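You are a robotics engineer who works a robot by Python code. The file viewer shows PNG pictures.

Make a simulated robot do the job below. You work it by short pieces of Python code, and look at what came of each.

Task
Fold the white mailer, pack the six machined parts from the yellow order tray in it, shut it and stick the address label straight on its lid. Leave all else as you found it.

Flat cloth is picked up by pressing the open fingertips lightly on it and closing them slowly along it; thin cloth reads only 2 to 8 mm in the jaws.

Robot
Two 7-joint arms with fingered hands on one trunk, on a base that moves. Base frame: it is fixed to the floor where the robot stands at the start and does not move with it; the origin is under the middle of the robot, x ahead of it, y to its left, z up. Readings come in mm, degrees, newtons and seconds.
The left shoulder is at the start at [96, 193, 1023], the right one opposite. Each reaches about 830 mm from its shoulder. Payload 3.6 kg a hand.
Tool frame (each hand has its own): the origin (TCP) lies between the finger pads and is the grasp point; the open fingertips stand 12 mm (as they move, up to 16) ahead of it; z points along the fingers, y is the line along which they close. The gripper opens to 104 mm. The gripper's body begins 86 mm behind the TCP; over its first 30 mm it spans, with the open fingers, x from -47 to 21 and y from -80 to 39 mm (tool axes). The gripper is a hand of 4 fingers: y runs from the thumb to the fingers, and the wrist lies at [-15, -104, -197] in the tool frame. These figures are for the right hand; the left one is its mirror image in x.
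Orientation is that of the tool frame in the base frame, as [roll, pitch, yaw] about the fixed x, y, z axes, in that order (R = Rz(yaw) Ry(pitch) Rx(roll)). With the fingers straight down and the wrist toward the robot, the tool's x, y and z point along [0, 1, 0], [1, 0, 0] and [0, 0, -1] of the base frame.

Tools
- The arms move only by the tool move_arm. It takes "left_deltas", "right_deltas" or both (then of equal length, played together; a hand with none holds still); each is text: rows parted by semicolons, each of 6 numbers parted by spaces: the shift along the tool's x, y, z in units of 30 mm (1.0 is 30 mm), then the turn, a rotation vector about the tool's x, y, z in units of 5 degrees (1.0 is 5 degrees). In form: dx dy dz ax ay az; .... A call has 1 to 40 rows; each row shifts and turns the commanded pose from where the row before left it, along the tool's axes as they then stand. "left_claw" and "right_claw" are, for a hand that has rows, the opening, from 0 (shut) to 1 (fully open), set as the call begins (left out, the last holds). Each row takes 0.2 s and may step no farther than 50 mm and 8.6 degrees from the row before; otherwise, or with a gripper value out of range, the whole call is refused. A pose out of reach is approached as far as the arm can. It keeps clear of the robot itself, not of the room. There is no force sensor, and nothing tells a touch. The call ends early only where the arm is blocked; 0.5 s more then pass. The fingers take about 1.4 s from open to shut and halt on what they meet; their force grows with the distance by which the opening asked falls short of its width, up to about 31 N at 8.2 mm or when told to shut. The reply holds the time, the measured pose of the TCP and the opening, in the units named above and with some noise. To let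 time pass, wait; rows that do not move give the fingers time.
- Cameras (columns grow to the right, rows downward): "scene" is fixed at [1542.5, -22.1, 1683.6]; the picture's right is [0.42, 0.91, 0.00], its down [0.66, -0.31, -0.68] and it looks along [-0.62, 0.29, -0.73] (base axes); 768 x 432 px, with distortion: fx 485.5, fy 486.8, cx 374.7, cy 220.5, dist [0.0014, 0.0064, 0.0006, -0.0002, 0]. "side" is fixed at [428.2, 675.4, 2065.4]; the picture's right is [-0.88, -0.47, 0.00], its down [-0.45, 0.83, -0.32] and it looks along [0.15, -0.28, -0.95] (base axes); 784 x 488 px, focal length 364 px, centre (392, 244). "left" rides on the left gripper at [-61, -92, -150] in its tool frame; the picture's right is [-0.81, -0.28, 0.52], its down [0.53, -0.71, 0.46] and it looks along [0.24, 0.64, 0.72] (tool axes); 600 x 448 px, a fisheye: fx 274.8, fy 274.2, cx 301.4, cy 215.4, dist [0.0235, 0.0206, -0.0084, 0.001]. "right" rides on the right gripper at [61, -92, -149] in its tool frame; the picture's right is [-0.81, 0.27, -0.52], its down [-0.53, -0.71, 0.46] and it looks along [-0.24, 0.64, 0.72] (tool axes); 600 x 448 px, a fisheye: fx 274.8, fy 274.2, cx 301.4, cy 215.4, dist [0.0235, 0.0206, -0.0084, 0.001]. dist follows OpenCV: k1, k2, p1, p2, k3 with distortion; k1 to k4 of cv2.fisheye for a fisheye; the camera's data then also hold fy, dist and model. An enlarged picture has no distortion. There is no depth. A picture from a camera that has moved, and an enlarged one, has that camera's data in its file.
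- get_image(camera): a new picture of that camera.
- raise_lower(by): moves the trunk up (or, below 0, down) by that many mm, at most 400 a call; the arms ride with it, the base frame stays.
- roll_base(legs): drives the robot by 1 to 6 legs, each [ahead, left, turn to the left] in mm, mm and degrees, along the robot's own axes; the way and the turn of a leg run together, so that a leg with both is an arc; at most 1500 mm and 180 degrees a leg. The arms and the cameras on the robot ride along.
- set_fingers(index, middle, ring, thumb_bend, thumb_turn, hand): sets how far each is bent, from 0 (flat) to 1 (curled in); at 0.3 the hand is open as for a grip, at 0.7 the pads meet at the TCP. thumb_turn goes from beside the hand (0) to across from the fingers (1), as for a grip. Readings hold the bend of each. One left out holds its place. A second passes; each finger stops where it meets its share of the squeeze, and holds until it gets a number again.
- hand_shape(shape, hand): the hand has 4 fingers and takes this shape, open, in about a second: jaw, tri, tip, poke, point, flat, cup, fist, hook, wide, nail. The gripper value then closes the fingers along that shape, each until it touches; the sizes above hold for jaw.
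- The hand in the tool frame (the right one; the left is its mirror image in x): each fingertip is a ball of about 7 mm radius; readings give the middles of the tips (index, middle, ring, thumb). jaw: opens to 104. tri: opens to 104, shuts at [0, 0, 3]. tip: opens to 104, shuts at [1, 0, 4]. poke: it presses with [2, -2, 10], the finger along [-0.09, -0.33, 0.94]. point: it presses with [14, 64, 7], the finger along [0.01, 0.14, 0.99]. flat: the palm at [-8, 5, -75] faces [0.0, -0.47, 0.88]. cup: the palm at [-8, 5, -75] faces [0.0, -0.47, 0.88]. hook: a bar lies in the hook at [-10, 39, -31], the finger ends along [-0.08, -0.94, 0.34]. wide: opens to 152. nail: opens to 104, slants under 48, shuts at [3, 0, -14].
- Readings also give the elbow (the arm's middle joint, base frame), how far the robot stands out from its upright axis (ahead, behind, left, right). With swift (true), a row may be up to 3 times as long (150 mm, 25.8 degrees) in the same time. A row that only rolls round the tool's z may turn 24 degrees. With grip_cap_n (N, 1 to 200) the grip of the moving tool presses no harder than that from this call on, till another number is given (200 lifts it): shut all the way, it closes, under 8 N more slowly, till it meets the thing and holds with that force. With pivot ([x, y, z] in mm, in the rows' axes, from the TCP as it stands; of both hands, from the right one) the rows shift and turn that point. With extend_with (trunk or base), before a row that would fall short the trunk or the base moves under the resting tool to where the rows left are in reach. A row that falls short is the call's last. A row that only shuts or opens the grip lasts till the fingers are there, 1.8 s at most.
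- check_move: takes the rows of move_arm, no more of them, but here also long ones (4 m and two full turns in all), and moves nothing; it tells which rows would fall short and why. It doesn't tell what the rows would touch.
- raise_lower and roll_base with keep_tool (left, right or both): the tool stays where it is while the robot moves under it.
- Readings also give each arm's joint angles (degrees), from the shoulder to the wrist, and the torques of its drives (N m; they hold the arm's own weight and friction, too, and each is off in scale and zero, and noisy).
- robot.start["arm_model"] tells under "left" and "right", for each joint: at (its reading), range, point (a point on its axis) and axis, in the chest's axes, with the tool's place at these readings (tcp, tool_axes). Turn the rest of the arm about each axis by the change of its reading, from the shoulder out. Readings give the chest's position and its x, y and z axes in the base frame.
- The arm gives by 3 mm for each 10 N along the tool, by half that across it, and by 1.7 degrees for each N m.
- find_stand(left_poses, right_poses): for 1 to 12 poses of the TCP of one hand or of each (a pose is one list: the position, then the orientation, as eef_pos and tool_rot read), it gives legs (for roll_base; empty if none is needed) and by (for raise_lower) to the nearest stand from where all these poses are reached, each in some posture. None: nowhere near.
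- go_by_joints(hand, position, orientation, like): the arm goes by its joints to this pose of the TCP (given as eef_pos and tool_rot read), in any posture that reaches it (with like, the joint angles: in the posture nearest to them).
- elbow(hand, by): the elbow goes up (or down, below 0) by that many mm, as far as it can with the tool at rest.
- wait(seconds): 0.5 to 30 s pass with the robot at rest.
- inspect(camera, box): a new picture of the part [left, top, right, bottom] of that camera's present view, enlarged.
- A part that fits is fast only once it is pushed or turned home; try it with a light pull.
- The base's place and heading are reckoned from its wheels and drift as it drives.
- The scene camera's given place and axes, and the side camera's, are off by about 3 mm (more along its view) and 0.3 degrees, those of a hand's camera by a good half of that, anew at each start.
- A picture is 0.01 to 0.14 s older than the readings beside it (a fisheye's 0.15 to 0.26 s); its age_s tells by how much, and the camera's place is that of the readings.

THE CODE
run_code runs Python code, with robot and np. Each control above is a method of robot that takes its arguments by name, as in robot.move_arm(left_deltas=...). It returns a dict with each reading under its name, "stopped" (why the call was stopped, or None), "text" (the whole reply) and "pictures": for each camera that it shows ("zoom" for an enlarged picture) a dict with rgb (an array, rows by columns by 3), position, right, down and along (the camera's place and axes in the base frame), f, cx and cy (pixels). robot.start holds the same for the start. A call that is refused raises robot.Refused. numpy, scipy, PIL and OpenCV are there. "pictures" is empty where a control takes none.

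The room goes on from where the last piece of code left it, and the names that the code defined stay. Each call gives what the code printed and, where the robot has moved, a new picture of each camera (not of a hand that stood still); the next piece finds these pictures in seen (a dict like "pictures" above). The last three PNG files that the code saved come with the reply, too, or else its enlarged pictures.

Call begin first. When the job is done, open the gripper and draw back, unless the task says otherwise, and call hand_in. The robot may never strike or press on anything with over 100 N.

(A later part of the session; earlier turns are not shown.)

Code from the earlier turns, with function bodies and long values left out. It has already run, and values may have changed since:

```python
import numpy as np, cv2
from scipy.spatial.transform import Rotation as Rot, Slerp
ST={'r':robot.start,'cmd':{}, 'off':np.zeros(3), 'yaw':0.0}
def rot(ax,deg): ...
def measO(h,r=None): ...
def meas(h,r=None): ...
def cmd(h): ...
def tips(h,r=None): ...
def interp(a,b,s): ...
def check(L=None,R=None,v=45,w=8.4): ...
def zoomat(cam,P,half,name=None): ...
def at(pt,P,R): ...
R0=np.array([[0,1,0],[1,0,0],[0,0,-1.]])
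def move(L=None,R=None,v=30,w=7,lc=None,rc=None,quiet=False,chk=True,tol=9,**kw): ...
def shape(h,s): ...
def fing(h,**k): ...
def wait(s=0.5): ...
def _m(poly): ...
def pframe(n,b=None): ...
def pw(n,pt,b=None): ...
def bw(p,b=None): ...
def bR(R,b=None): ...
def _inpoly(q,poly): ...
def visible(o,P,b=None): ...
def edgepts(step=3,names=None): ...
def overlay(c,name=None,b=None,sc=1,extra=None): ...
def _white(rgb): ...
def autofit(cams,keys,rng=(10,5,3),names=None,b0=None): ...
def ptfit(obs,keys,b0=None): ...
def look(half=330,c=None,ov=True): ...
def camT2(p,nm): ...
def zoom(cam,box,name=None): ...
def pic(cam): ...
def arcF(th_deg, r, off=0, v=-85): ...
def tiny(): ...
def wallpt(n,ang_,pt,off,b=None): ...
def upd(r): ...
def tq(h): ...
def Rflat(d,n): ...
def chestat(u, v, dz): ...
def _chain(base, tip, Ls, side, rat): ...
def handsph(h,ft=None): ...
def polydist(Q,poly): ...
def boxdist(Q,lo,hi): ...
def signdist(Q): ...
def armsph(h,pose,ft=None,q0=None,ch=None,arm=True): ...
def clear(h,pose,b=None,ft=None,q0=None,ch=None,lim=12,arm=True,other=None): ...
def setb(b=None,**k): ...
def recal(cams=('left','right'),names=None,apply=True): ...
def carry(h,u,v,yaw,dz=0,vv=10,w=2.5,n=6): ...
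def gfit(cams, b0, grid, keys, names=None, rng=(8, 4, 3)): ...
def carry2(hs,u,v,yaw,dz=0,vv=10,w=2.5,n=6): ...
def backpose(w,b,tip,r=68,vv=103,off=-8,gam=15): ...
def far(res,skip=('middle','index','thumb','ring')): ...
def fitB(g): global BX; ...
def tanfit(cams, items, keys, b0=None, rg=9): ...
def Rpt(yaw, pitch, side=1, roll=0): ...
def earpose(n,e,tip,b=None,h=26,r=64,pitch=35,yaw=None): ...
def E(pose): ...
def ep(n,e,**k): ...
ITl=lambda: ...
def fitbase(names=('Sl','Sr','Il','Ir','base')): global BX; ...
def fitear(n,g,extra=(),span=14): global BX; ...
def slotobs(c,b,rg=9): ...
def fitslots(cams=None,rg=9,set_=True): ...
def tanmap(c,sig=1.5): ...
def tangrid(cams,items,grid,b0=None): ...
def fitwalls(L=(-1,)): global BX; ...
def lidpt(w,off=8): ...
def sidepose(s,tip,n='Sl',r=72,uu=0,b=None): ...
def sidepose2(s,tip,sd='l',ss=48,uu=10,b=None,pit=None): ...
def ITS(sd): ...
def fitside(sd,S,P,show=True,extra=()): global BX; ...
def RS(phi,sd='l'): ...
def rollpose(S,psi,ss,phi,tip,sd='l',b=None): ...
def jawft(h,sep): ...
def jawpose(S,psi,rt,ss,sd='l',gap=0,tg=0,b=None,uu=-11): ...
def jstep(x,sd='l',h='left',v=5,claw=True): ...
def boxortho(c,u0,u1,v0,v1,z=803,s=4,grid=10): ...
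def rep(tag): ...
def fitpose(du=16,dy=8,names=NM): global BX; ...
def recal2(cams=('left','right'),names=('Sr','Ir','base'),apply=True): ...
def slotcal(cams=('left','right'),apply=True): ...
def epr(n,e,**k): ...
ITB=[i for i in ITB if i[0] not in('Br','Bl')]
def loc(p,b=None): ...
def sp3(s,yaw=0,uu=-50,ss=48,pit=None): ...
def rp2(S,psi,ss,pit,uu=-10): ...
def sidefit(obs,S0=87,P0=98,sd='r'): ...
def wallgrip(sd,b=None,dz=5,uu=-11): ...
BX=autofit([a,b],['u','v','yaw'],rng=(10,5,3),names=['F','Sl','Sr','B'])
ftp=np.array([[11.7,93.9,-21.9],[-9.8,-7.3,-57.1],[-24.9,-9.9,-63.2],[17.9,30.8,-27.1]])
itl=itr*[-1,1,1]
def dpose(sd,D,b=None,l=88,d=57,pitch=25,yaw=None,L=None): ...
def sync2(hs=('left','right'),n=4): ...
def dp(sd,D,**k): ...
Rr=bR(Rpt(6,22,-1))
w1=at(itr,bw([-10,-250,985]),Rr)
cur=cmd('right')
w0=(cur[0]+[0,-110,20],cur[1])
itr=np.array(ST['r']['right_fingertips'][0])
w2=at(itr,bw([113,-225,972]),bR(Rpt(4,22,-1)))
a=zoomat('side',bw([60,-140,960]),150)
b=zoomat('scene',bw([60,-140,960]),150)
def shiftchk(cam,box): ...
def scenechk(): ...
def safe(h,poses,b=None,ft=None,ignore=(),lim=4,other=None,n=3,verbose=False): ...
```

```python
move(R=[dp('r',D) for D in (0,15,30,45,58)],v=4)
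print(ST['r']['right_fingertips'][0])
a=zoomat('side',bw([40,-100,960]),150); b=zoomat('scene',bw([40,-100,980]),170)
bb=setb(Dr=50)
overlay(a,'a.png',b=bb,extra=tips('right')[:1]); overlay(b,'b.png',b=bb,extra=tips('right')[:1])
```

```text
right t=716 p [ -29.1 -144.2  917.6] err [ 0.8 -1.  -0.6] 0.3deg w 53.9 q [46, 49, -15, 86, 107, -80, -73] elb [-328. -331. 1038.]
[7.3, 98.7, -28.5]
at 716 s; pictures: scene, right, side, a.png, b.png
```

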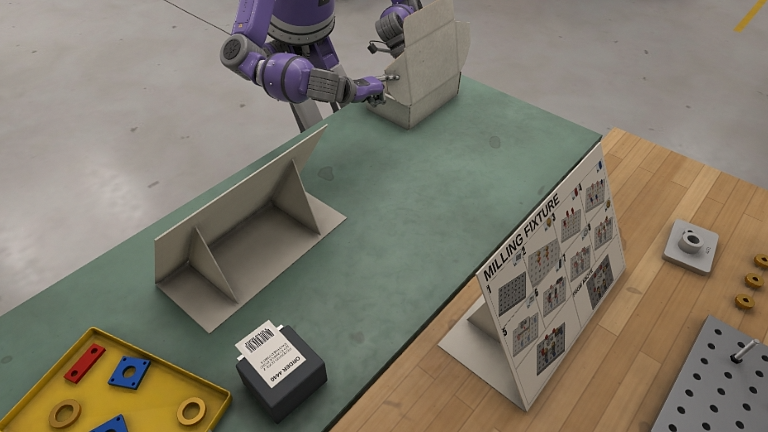

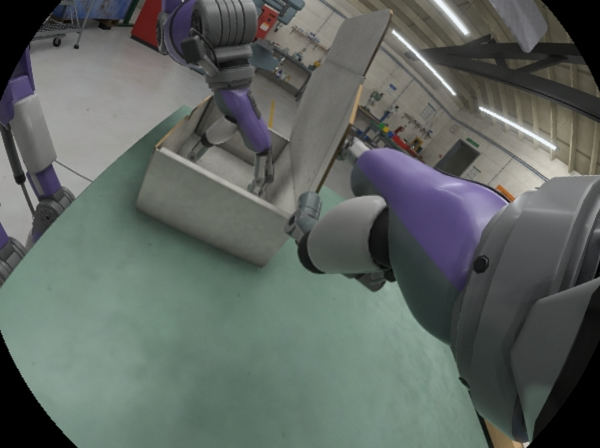

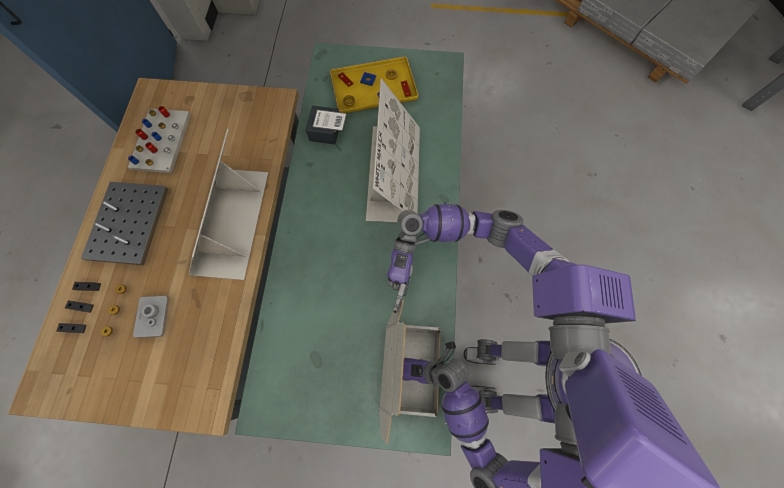

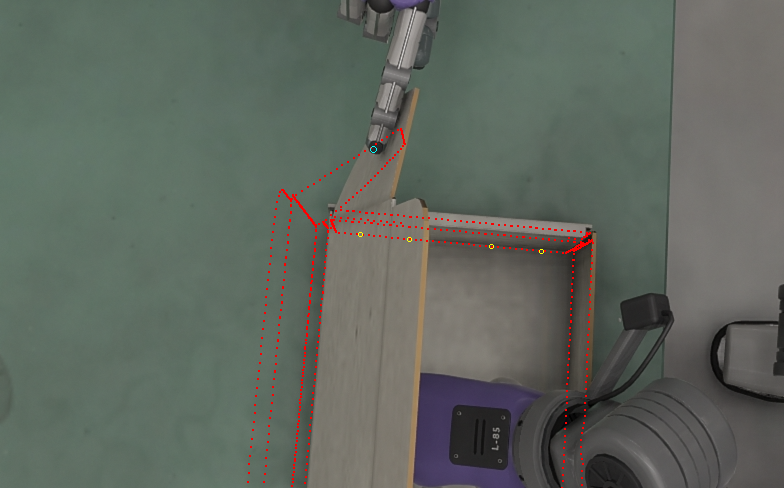

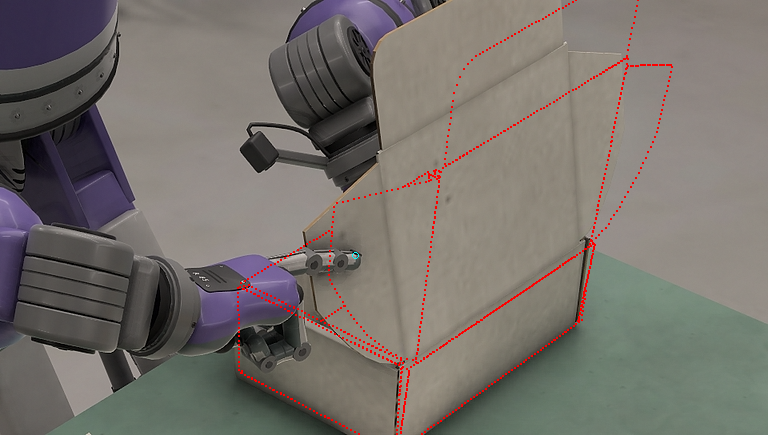

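```python
ITD=lambda sd:[('D'+sd,(322,(1 if sd=='l' else -1)*117),(297,(1 if sd=='l' else -1)*188.6))]
print(ITB)
def fitlid(Ls,Drs=None,Dls=None,Ks=None,Bs=None,show=True,cen=(30,0,960),half=220):
    global BX
    a=zoomat('side',bw(cen),half); b=zoomat('scene',bw(cen),half*0.9)
    g=dict(L=Ls)
    if Ks is not None: g['K']=Ks
    if Bs is not None: g['B']=Bs
    BX=tangrid([a,b],ITB,g)
    if Drs is not None: BX=tangrid([a,b],ITD('r'),dict(Dr=Drs))
    if Dls is not None: BX=tangrid([a,b],ITD('l'),dict(Dl=Dls))
    print({k:round(BX[k],1) for k in ('B','L','K','Dr','Dl')})
    if show: overlay(a,'a.png',extra=np.vstack([tips('right')[:1],tips('left')[:1]])); overlay(b,'b.png',extra=np.vstack([tips('right')[:1],tips('left')[:1]]))
    return a,b
BX['B']=90.
fitlid(np.arange(5,30,.5),Drs=np.arange(0,40,1.),show=False)
move(R=[dp('r',D) for D in (45,30,15,0,-10)],v=8)
fitlid(np.arange(-6,12,.5),Drs=np.arange(-8,20,1.));
```

```text
[('K', (403.6, -90), (403.6, 90)), ('Dr', (322, -116), (297, -188.6)), ('Dr', (297, -188.6), (236.5, -188.6)), ('Dr', (207, -171), (187, -154)), ('Dl', (322, 116), (297, 188.6))]
{'B': 90.0, 'L': 14.0, 'K': 0.0, 'Dr': 13.0, 'Dl': 0.0}
right t=720 p [  11.6 -159.8  917.8] err [ 1.1 -1.3 -0.3] 0.2deg w 48.5 q [62, 42, -21, 65, 104, -93, -84] elb [-264. -300. 1048.]
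{'B': 90.0, 'L': 6.0, 'K': 0.0, 'Dr': 7.0, 'Dl': 0.0}
at 720 s; pictures: scene, right, side, a.png, b.png
```

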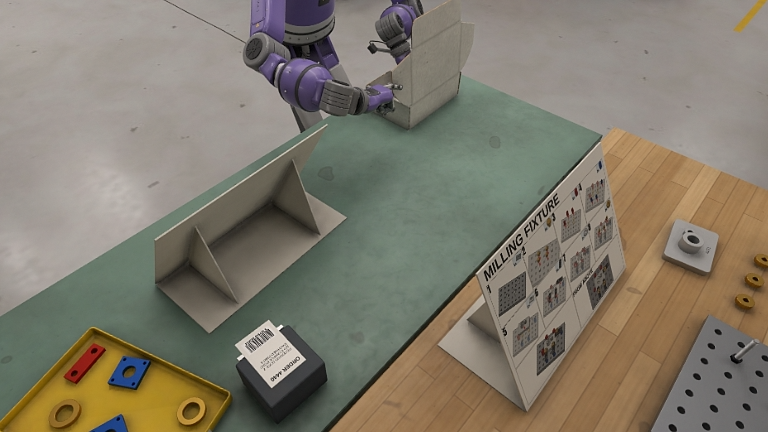

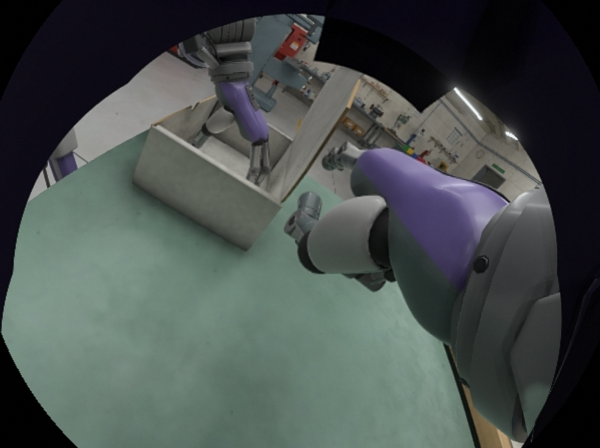

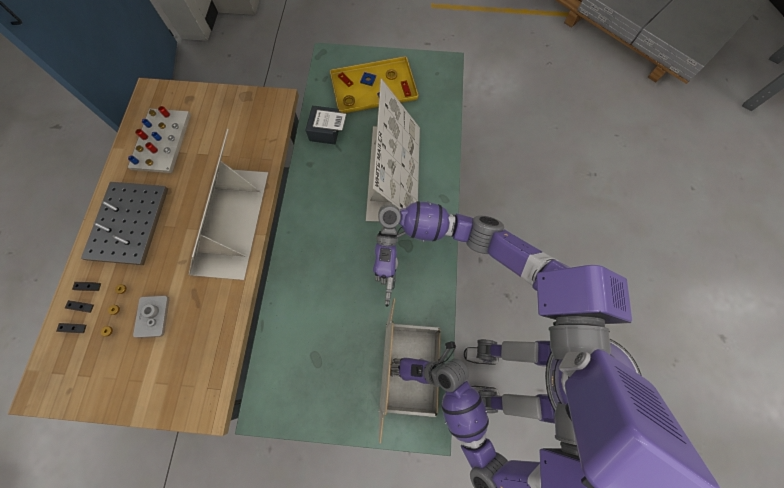

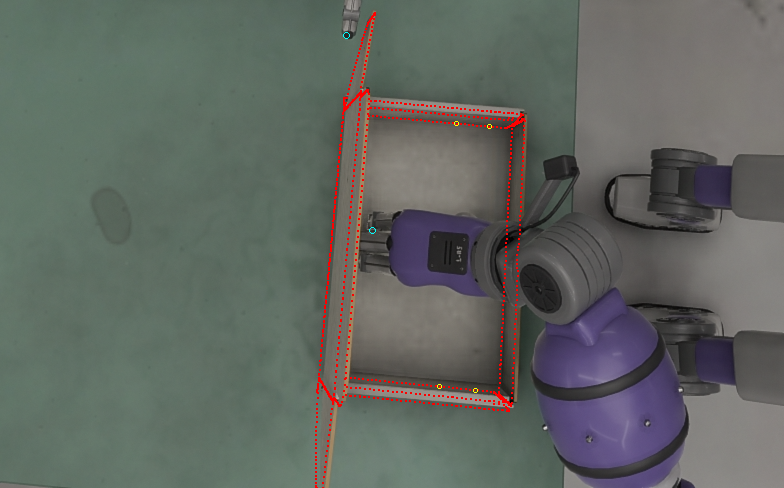

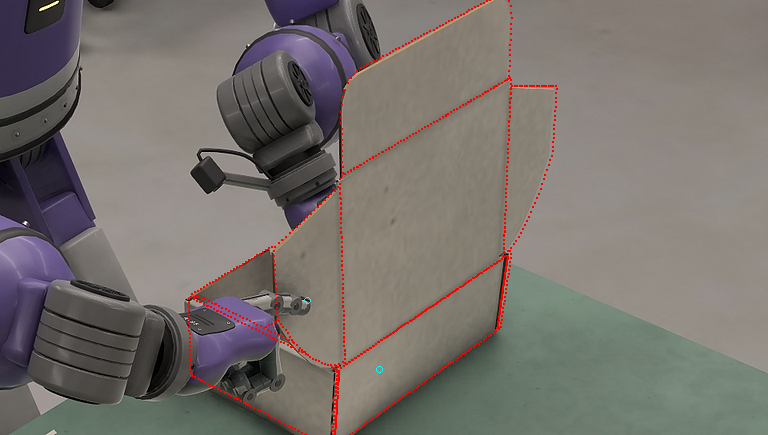

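```python
BX.update(B=91.5,L=4.)
def dq(sd,D,d=62,l=80,L0=4):
    L=np.interp(D,[-20,0,17,30,45,60,75,90,110],[L0,L0,14,15,14.5,13,10,6,4])
    return dpose(sd,D,pitch=22,yaw=np.interp(D,[0,45,95],[2,10,16]),l=l,d=d,L=L),setb(L=float(L),**{'D'+sd:max(D,0.)})
oth=armsph('left',meas('left'))
for D in (-6,17,45,75,95): print(D,clear('right',dq('r',D)[0],b=dq('r',D)[1],lim=20,other=oth)[0], clear('left',meas('left'),b=dq('r',D)[1],lim=15)[0])
move(R=[dq('r',D)[0] for D in (-6,0,17,30,45)],v=4)
print(ST['r']['right_fingertips'][0])
fitlid(np.arange(5,30,.5),Drs=np.arange(10,60,1.));
```

```text
-6 {'index-Dr': 10, 'indextip-Dr': 10} {'indextip-base': 0, 'middletip-base': 0, 'ringtip-base': 4, 'thumbtip-base': -1, 'indextip-table': 2, 'middletip-table': 2, 'ringtip-table': 6, 'thumbtip-table': 1}
17 {'index-Dr': 9, 'indextip-Dr': 4} {'indextip-base': 0, 'middletip-base': 0, 'ringtip-base': 4, 'thumbtip-base': -1, 'indextip-table': 2, 'middletip-table': 2, 'ringtip-table': 6, 'thumbtip-table': 1}
45 {'index-Dr': 11, 'indextip-Dr': 4} {'indextip-base': 0, 'middletip-base': 0, 'ringtip-base': 4, 'thumbtip-base': -1, 'indextip-table': 2, 'middletip-table': 2, 'ringtip-table': 6, 'thumbtip-table': 1}
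75 {'index-Dr': 12, 'indextip-Dr': 4} {'indextip-base': 0, 'middletip-base': 0, 'ringtip-base': 4, 'thumbtip-base': -1, 'indextip-table': 2, 'middletip-table': 2, 'ringtip-table': 6, 'thumbtip-table': 1}
95 {'index-Dr': 12, 'indextip-Dr': 3} {'indextip-base': 0, 'middletip-base': 0, 'ringtip-base': 4, 'thumbtip-base': -1, 'indextip-table': 2, 'middletip-table': 2, 'ringtip-table': 6, 'thumbtip-table': 1}
right t=725 p [ -57.9 -156.1  894.3] err [ 0.  -0.6 -0.3] 0.2deg w 45.3 q [38, 52, -12, 90, 109, -77, -76] elb [-361. -343. 1032.]
[-1.2, 86.3, -16.8]
{'B': 91.5, 'L': 11.5, 'K': 0.0, 'Dr': 35.0, 'Dl': 0.0}
at 725 s; pictures: scene, right, side, a.png, b.png
```

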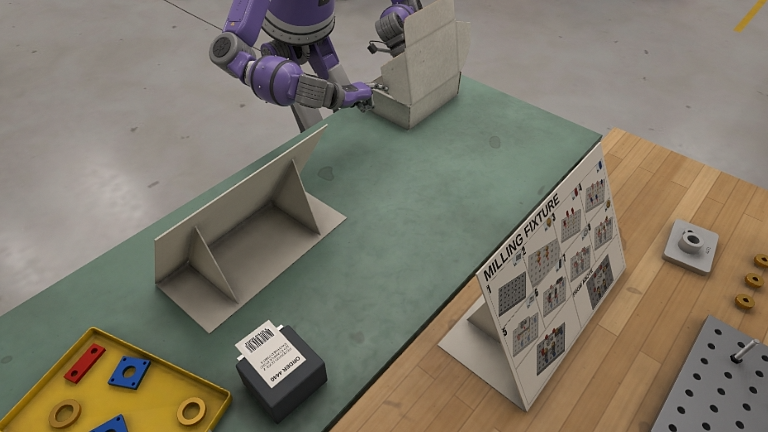

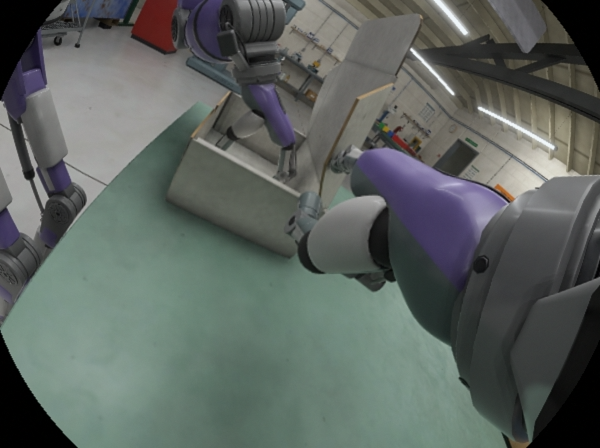

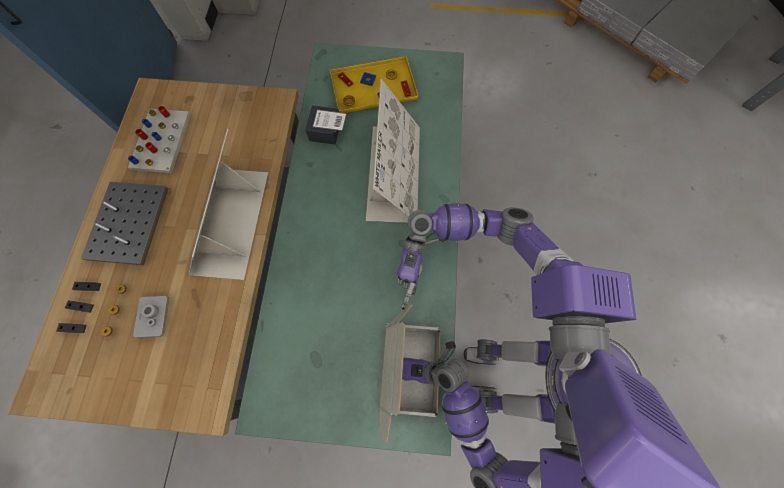

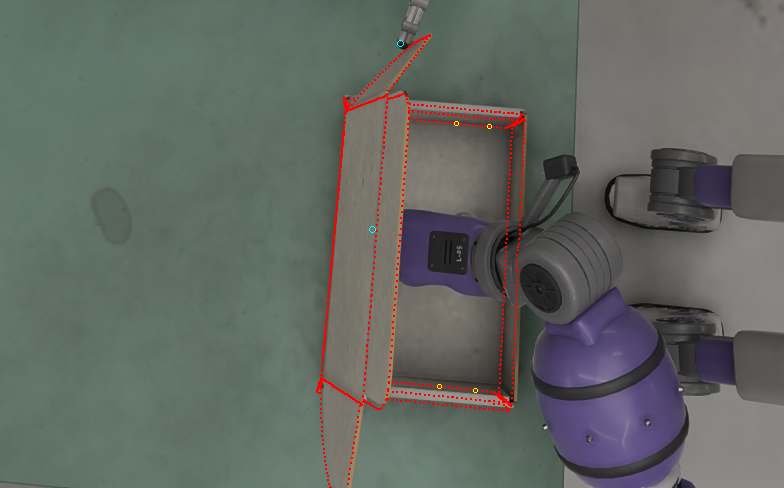

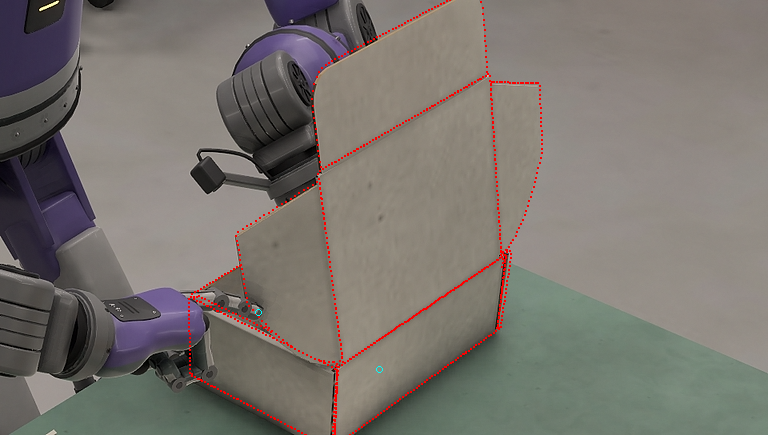

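```python
def onpanel(n,P,b=None):
    R,t=pframe(n,b); return (np.array(P)-t)@R
print(onpanel('Dr',tips('right')[0])-[164.2,-116.1,0])
def dq(sd,D,d=57,l=88,L0=4):
    L=np.interp(D,[-20,0,17,30,45,60,75,90,110],[L0,L0,12,13,12,11,9,6,4])
    return dpose(sd,D,pitch=22,yaw=np.interp(D,[0,45,95],[2,10,16]),l=l,d=d,L=L),setb(L=float(L),**{'D'+sd:max(D,0.)})
move(R=[dq('r',D)[0] for D in (55,66,78)],v=4)
print(ST['r']['right_fingertips'][0])
fitlid(np.arange(2,30,.5),Drs=np.arange(40,90,1.));print(onpanel('Dr',tips('right')[0])-[164.2,-116.1,0])
```

```text
[ 67.3 -66.5  -8.1]
right t=728 p [ -73.1 -127.3  904.8] err [ 1.1 -1.5 -0.5] 0.3deg w 54.5 q [31, 53, -9, 102, 107, -69, -68] elb [-386. -349. 1035.]
[5.8, 98.8, -28.8]
{'B': 91.5, 'L': 3.5, 'K': 0.0, 'Dr': 73.0, 'Dl': 0.0}
[ 89.7 -58.1  -5.9]
at 728 s; pictures: scene, right, side, a.png, b.png
```

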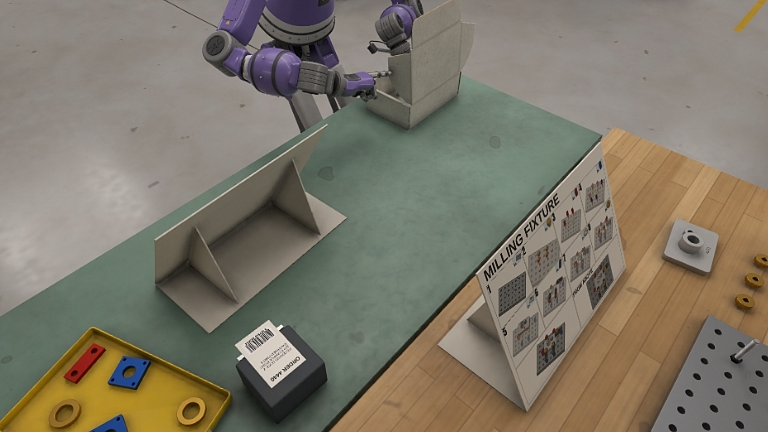

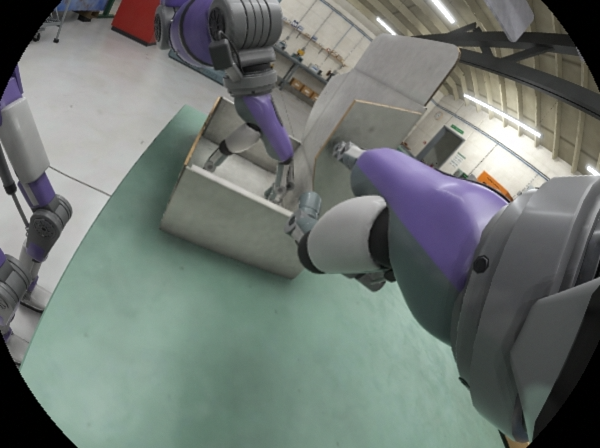

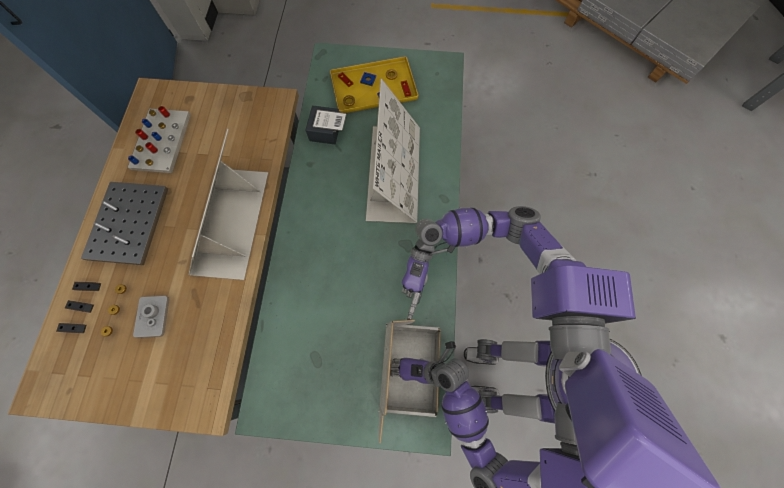

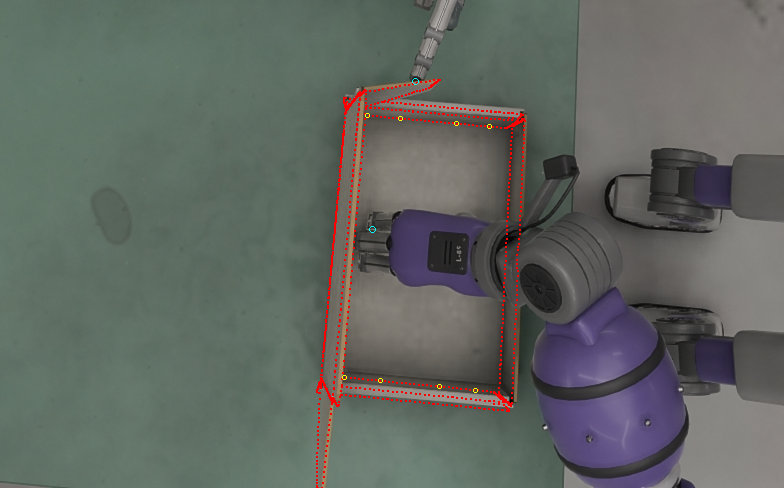

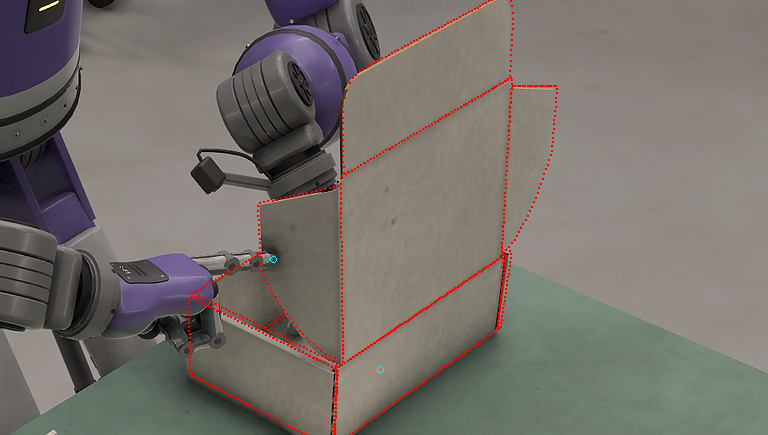

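```python
def dz_(sd,D,L=3,d=57,l=88): return dpose(sd,D,pitch=22,yaw=np.interp(D,[0,45,95],[2,10,16]),l=l,d=d,L=L)
move(R=[dz_('r',D) for D in (88,98)],v=4)
fitlid(np.arange(-5,20,.5),Drs=np.arange(70,110,1.),show=False);print(onpanel('Dr',tips('right')[0])-[164.2,-116.1,0])
p,R=dz_('r',70); move(R=[dz_('r',85),(p,R),(p+[-5,-45,0],R)],v=8)
fitlid(np.arange(-5,20,.5),Drs=np.arange(30,90,1.));
```

```text
right t=730 p [ -72.9 -108.9  911.5] err [ 0.6 -3.1  0.4] 0.3deg w 51.0 q [31, 53, -10, 106, 104, -66, -62] elb [-383. -346. 1034.]
{'B': 91.5, 'L': -0.5, 'K': 0.0, 'Dr': 90.0, 'Dl': 0.0}
[ 85.5 -57.6  -5.1]
right t=733 p [ -66.1 -179.6  912.5] err [ 0.6 -1.5  0.8] 0.5deg w 49.3 q [33, 56, -7, 93, 113, -76, -75] elb [-379. -358. 1050.]
{'B': 91.5, 'L': 2.5, 'K': 0.0, 'Dr': 55.0, 'Dl': 0.0}
at 733 s; pictures: scene, right, side, a.png, b.png
```

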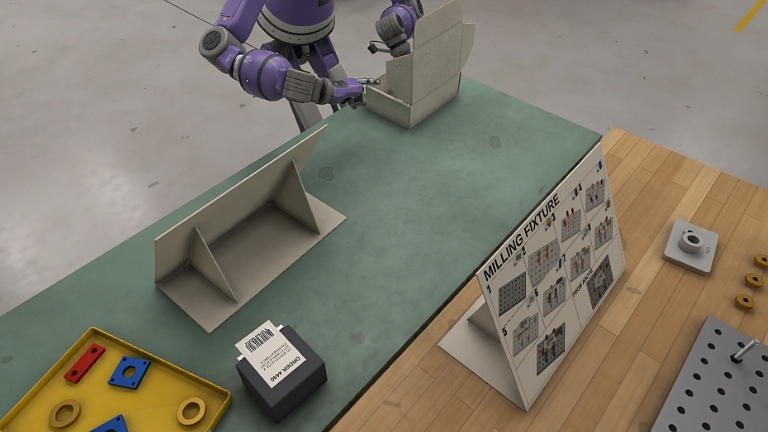

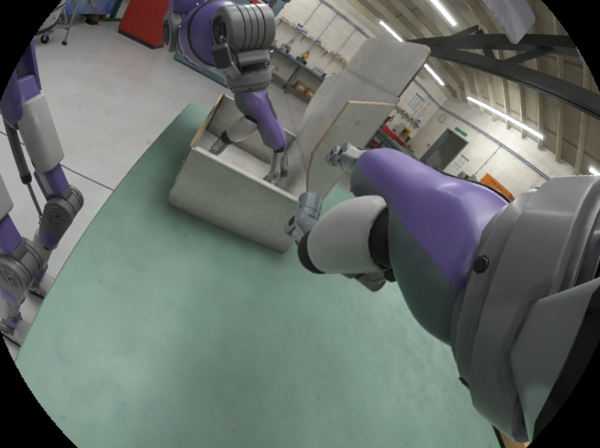

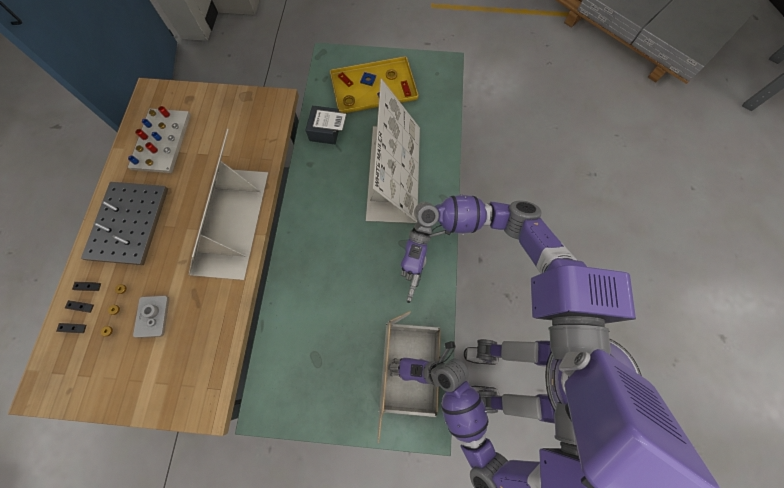

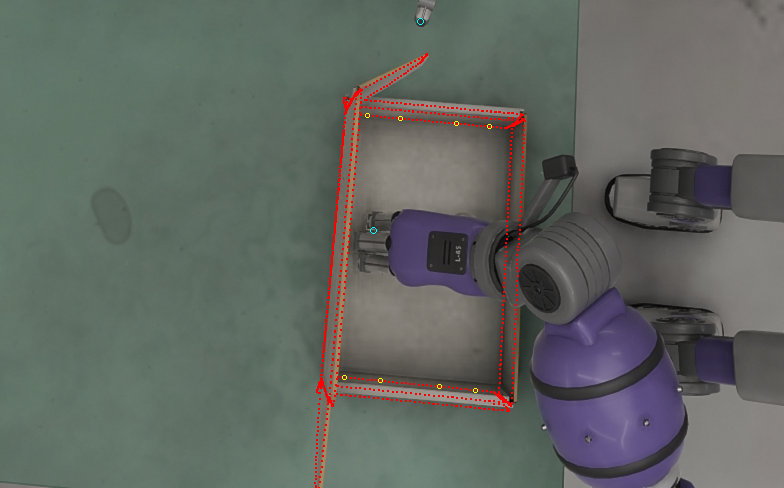

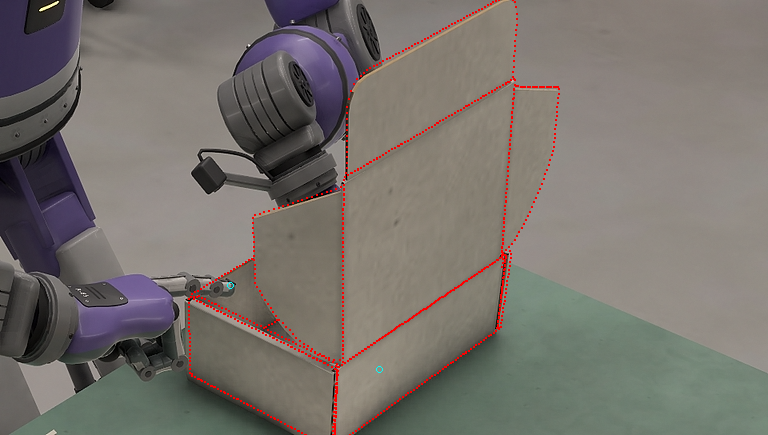

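```python
move(L=[(bw([-6,-5,830]),bR(R0))],v=6,quiet=True)
move(L=[(bw([-20,10,935]),bR(R0))],v=20,quiet=True)
w1l=at(itl,bw([-20,250,985]),bR(Rpt(8,22,1)))
w1r=at(itr,bw([-60,-215,1000]),bR(Rpt(25,30,-1)))
move(R=safe('right',[w1r],lim=8),v=20,quiet=True)
move(L=safe('left',[w1l],lim=8),v=22)
shape('left','point'); fing('left',index=0.02); shape('right','jaw')
move(R=safe('right',[(bw([-20,-10,940]),bR(R0))],lim=8),v=22,rc=0.85)
move(R=safe('right',[(bw([-6,5,835]),bR(R0))],lim=5),v=15,quiet=True)
move(R=[(bw([-6,5,816]),bR(R0))],v=8,quiet=True); move(R=[(bw([-6,5,804]),bR(R0))],v=3,tol=14)
itl=np.array(ST['r']['left_fingertips'][0]); print(itl)
w2=at(itl,bw([100,215,970]),bR(Rpt(4,22,1)))
move(L=safe('left',[w2,dq('l',-14,d=60,l=86,L0=2.5)[0]],lim=4),v=14)
fitlid(np.arange(-5,20,.5),Dls=np.arange(-10,20,1.));
```

```text
left t=742 p [-98.8 420.9 929.9] err [ 0.7 -1.6 -0.8] 0.3deg w 86.1 q [34, 67, -12, 87, 126, -81, -87] elb [-398.  569. 1096.]
right hand would fall short: row 7, 8, 9, 10, 11, 12, 13, 14 (row 7: joint 4 at its end (1 is at the shoulder); short by 20.0 mm and 5.0 degrees; another posture of the arm reaches the last pose; with extend_with the robot looks for a place from which the rows are in reach)

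Traceback (most recent call last):
  File "code135", line 8, in <module>
    move(R=safe('right',[(bw([-20,-10,940]),bR(R0))],lim=8),v=22,rc=0.85)
    ~~~~^^^^^^^^^^^^^^^^^^^^^^^^^^^^^^^^^^^^^^^^^^^^^^^^^^^^^^^^^^^^^^^^^
RuntimeError: not in reach
at 746 s; pictures: scene, right, left, side
```

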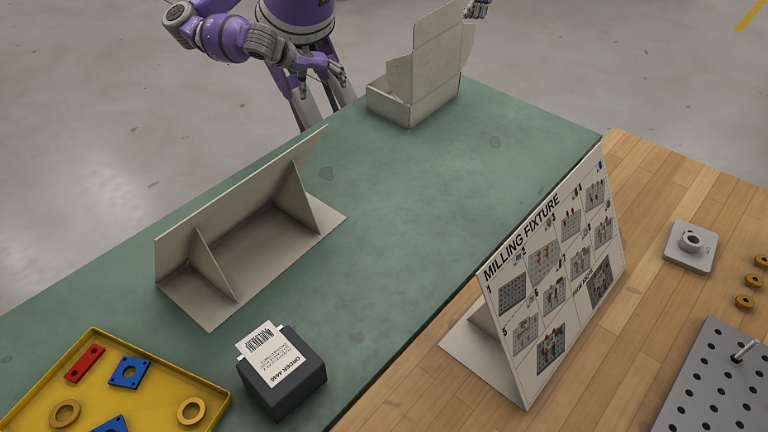

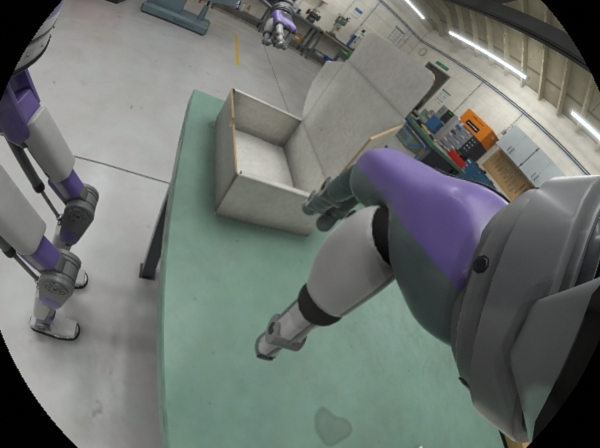

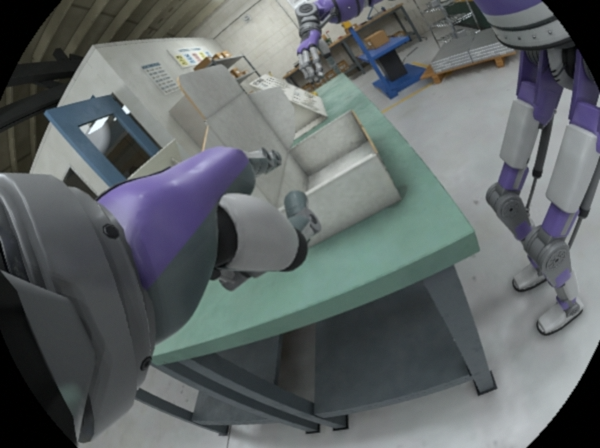

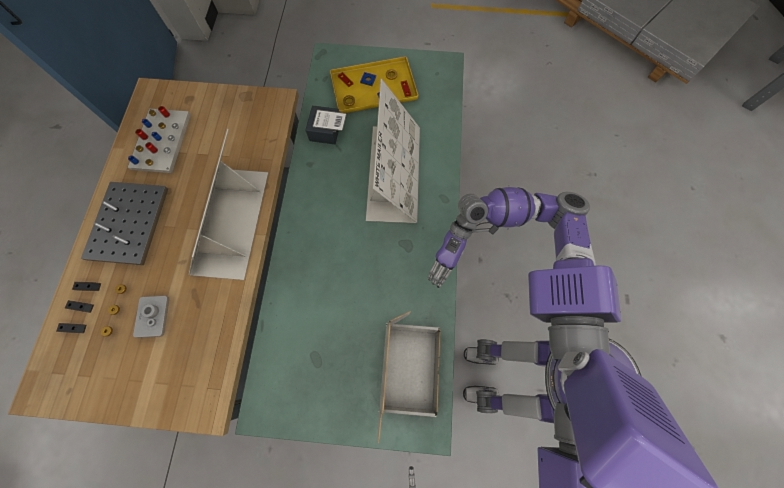

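```python
Rw=wallgrip('r')[1]
W=[(bw([-35,-90,950]),rot('z',-15)@Rw),(bw([-20,0,935]),rot('z',-45)@Rw),(bw([-12,5,930]),bR(R0))]
print(check(R=W)[:150])
move(R=safe('right',W,lim=8),v=22,rc=0.85)
move(R=safe('right',[(bw([-6,5,835]),bR(R0))],lim=5),v=15,quiet=True)
move(R=[(bw([-6,5,816]),bR(R0))],v=8,quiet=True); move(R=[(bw([-6,5,804]),bR(R0))],v=3,tol=14)
itl=np.array(ST['r']['left_fingertips'][0]); print(itl)
w2=at(itl,bw([100,215,970]),bR(Rpt(4,22,1)))
move(L=safe('left',[w2,dq('l',-14,d=60,l=86,L0=2.5)[0]],lim=4),v=14)
fitlid(np.arange(-5,20,.5),Dls=np.arange(-10,20,1.),cen=(30,50,960));
```

```text
every row is in reach
right fingertips at the last pose, as now bent (base frame): [[425.0, 679.0, 927.0], [433.0, 664.0, 926.0], [437.0, 648.0, 929.0
right t=751 p [-92.6  95.1 930.2] err [-0.6 -1.9  0.2] 0.3deg w 88.5 q [58, 15, -56, 128, 6, -114, 61] elb [-255. -156.  970.]
right t=756 p [-84.6  95.9 813.6] err [ 1.4 -1.1  9.6] 1.0deg w 87.4 q [49, 20, -63, 115, -3, -92, 66] elb [-299. -180.  951.]
[-11.2  92.3 -20.8]
left t=760 p [ 30.7 341.7 917.5] err [ 2.  -1.1 -0.2] 0.2deg w 48.6 q [71, 40, -31, 56, 107, -92, -88] elb [-246.  477. 1069.]
{'B': 91.5, 'L': 2.5, 'K': 0.0, 'Dr': 55.0, 'Dl': 2.0}
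at 760 s; pictures: scene, right, left, side, a.png, b.png
```

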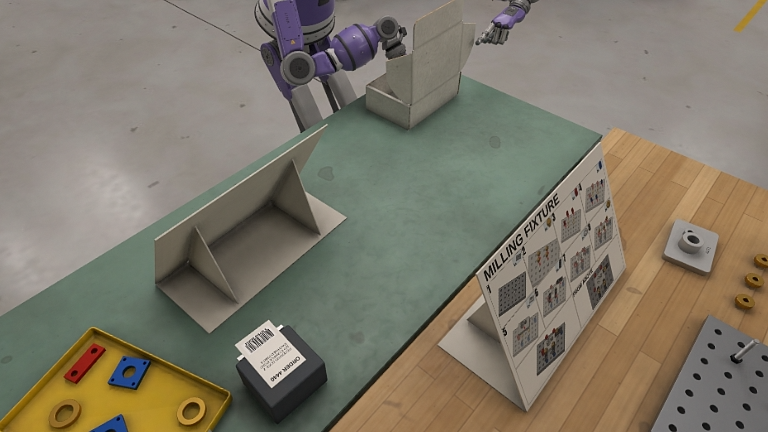

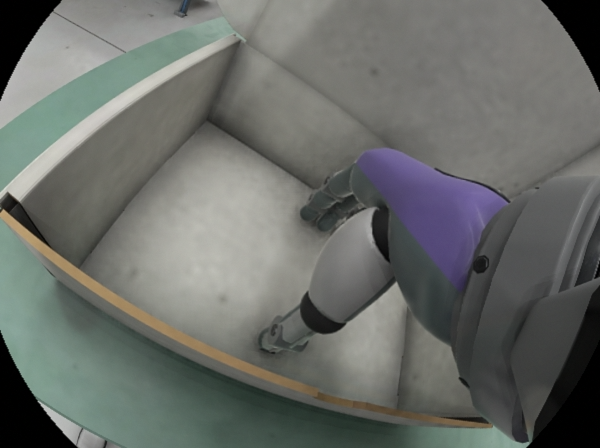

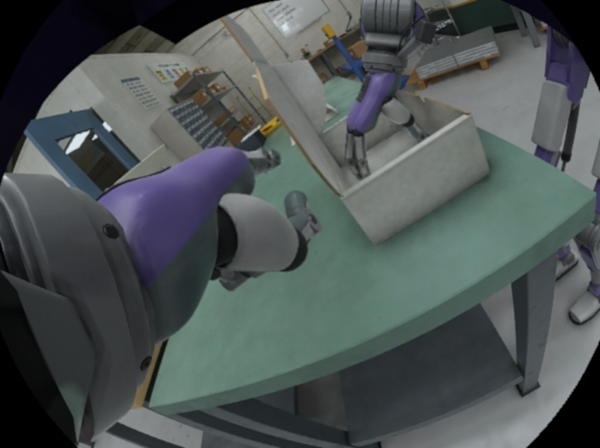

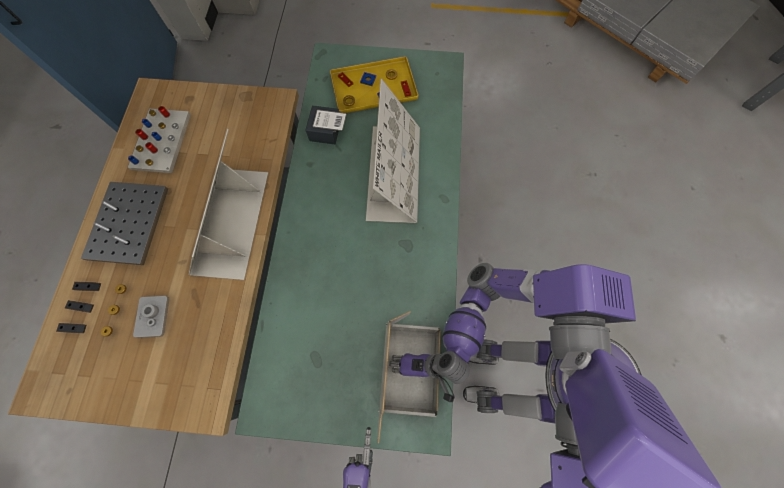

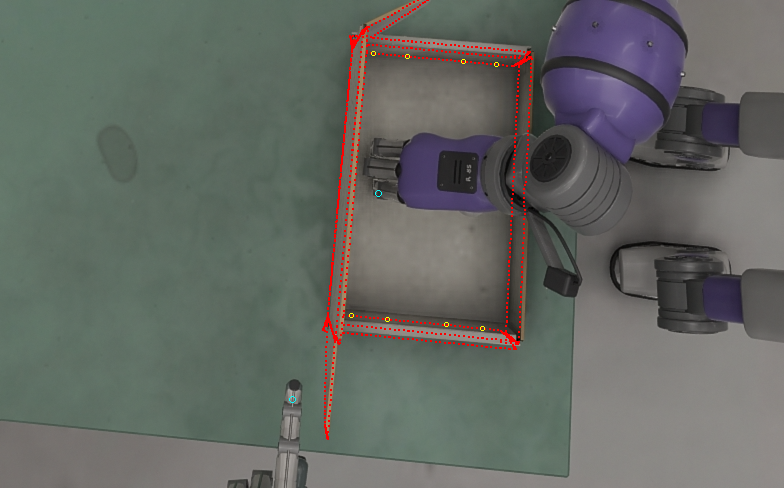

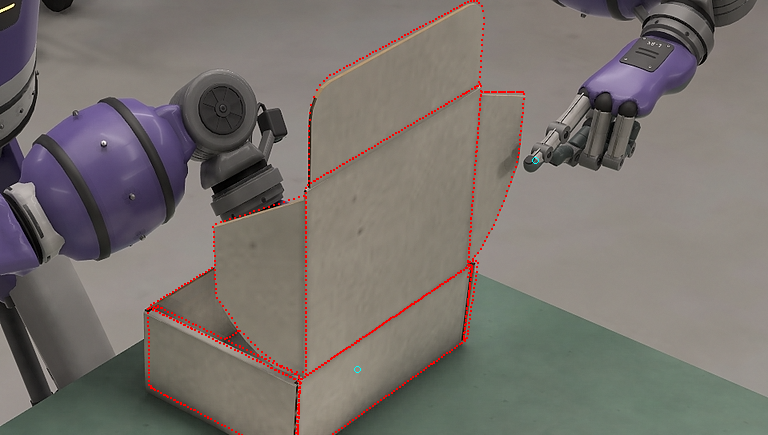

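```python
ebl=np.array([0,6,0.])
def EL(ps): return (ps[0]+ebl,ps[1])
move(L=[EL(dq('l',D,d=61,l=86,L0=2.5)[0]) for D in (0,17,30,45)],v=4)
print(ST['r']['left_fingertips'][0])
fitlid(np.arange(2,30,.5),Dls=np.arange(10,60,1.),cen=(30,50,960));print(onpanel('Dl',tips('left')[0]-ebl)-[164.2,116.1,0])
```

```text
left t=765 p [-55.1 344.5 906. ] err [0.5 0.9 0.6] 0.3deg w 46.6 q [44, 56, -22, 89, 115, -74, -77] elb [-357.  538. 1056.]
[-12.3, 91.1, -19.2]
{'B': 91.5, 'L': 13.5, 'K': 0.0, 'Dr': 55.0, 'Dl': 43.0}
[ 85.9  61.1 -10. ]
at 765 s; pictures: scene, left, side, a.png, b.png
```

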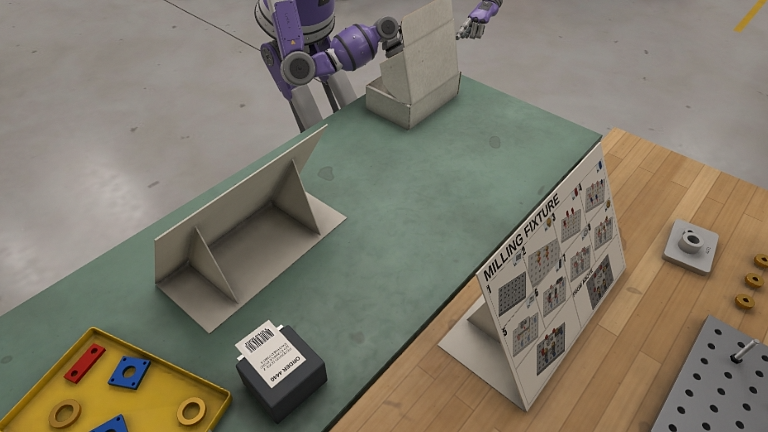

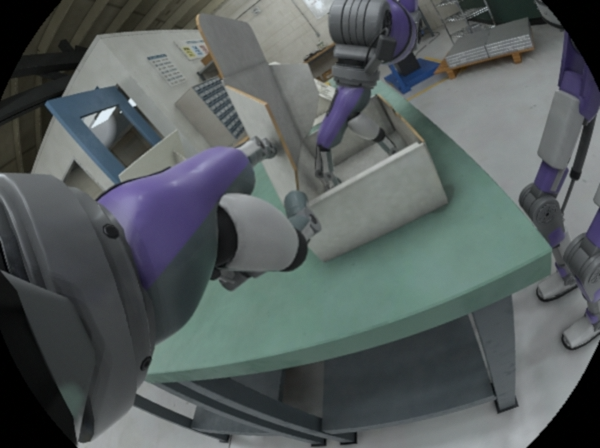

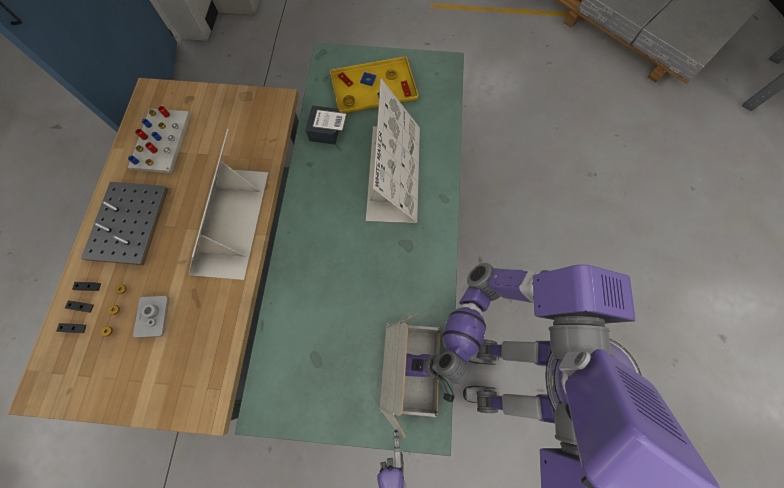

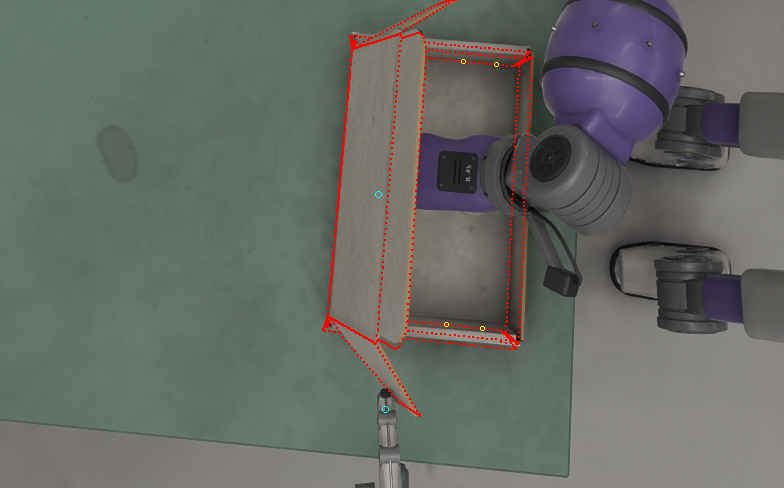

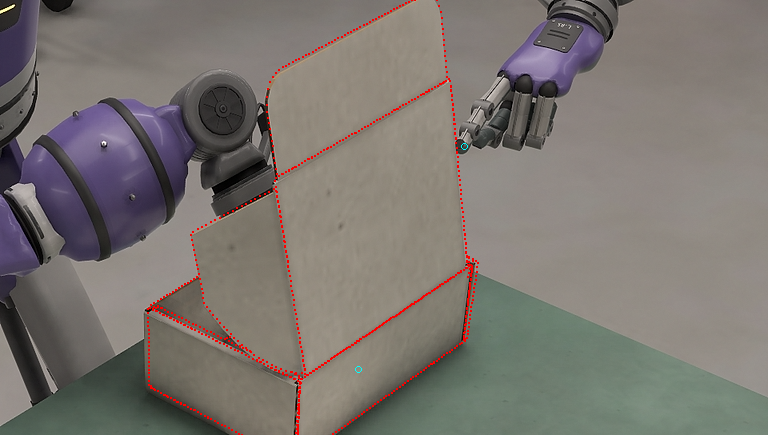

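```python
ebl=np.array([0,4,0.])
move(L=[EL(dq('l',D,d=58,l=88)[0]) for D in (55,66,78)]+[EL(dz_('l',D)) for D in (86,93)],v=4)
print(ST['r']['left_fingertips'][0])
a,b=fitlid(np.arange(-5,20,.5),Dls=np.arange(70,110,1.),cen=(30,50,960));print(onpanel('Dl',tips('left')[0]-ebl)-[164.2,116.1,0]); overlay(a,'c.png')
p,R=EL(dz_('l',70)); move(L=[EL(dz_('l',85)),(p,R),(p+[-5,45,0],R)],v=8)
fitlid(np.arange(-5,20,.5),Dls=np.arange(30,90,1.),cen=(30,50,960));
```

```text
left t=769 p [-71.8 298.1 913.2] err [ 0.8  0.4 -0.3] 0.3deg w 50.0 q [37, 59, -20, 103, 111, -61, -66] elb [-381.  545. 1058.]
[-12.3, 95.2, -23.9]
{'B': 91.5, 'L': -1.5, 'K': 0.0, 'Dr': 55.0, 'Dl': 98.0}
[ 87.2  62.5 -14.6]
left t=772 p [-65.6 365.8 913.7] err [ 1.   0.7 -0.3] 0.1deg w 49.3 q [39, 60, -17, 91, 117, -73, -77] elb [-379.  552. 1067.]
{'B': 91.5, 'L': 3.0, 'K': 0.0, 'Dr': 55.0, 'Dl': 64.0}
at 772 s; pictures: scene, right, left, side, c.png, a.png, b.png
```

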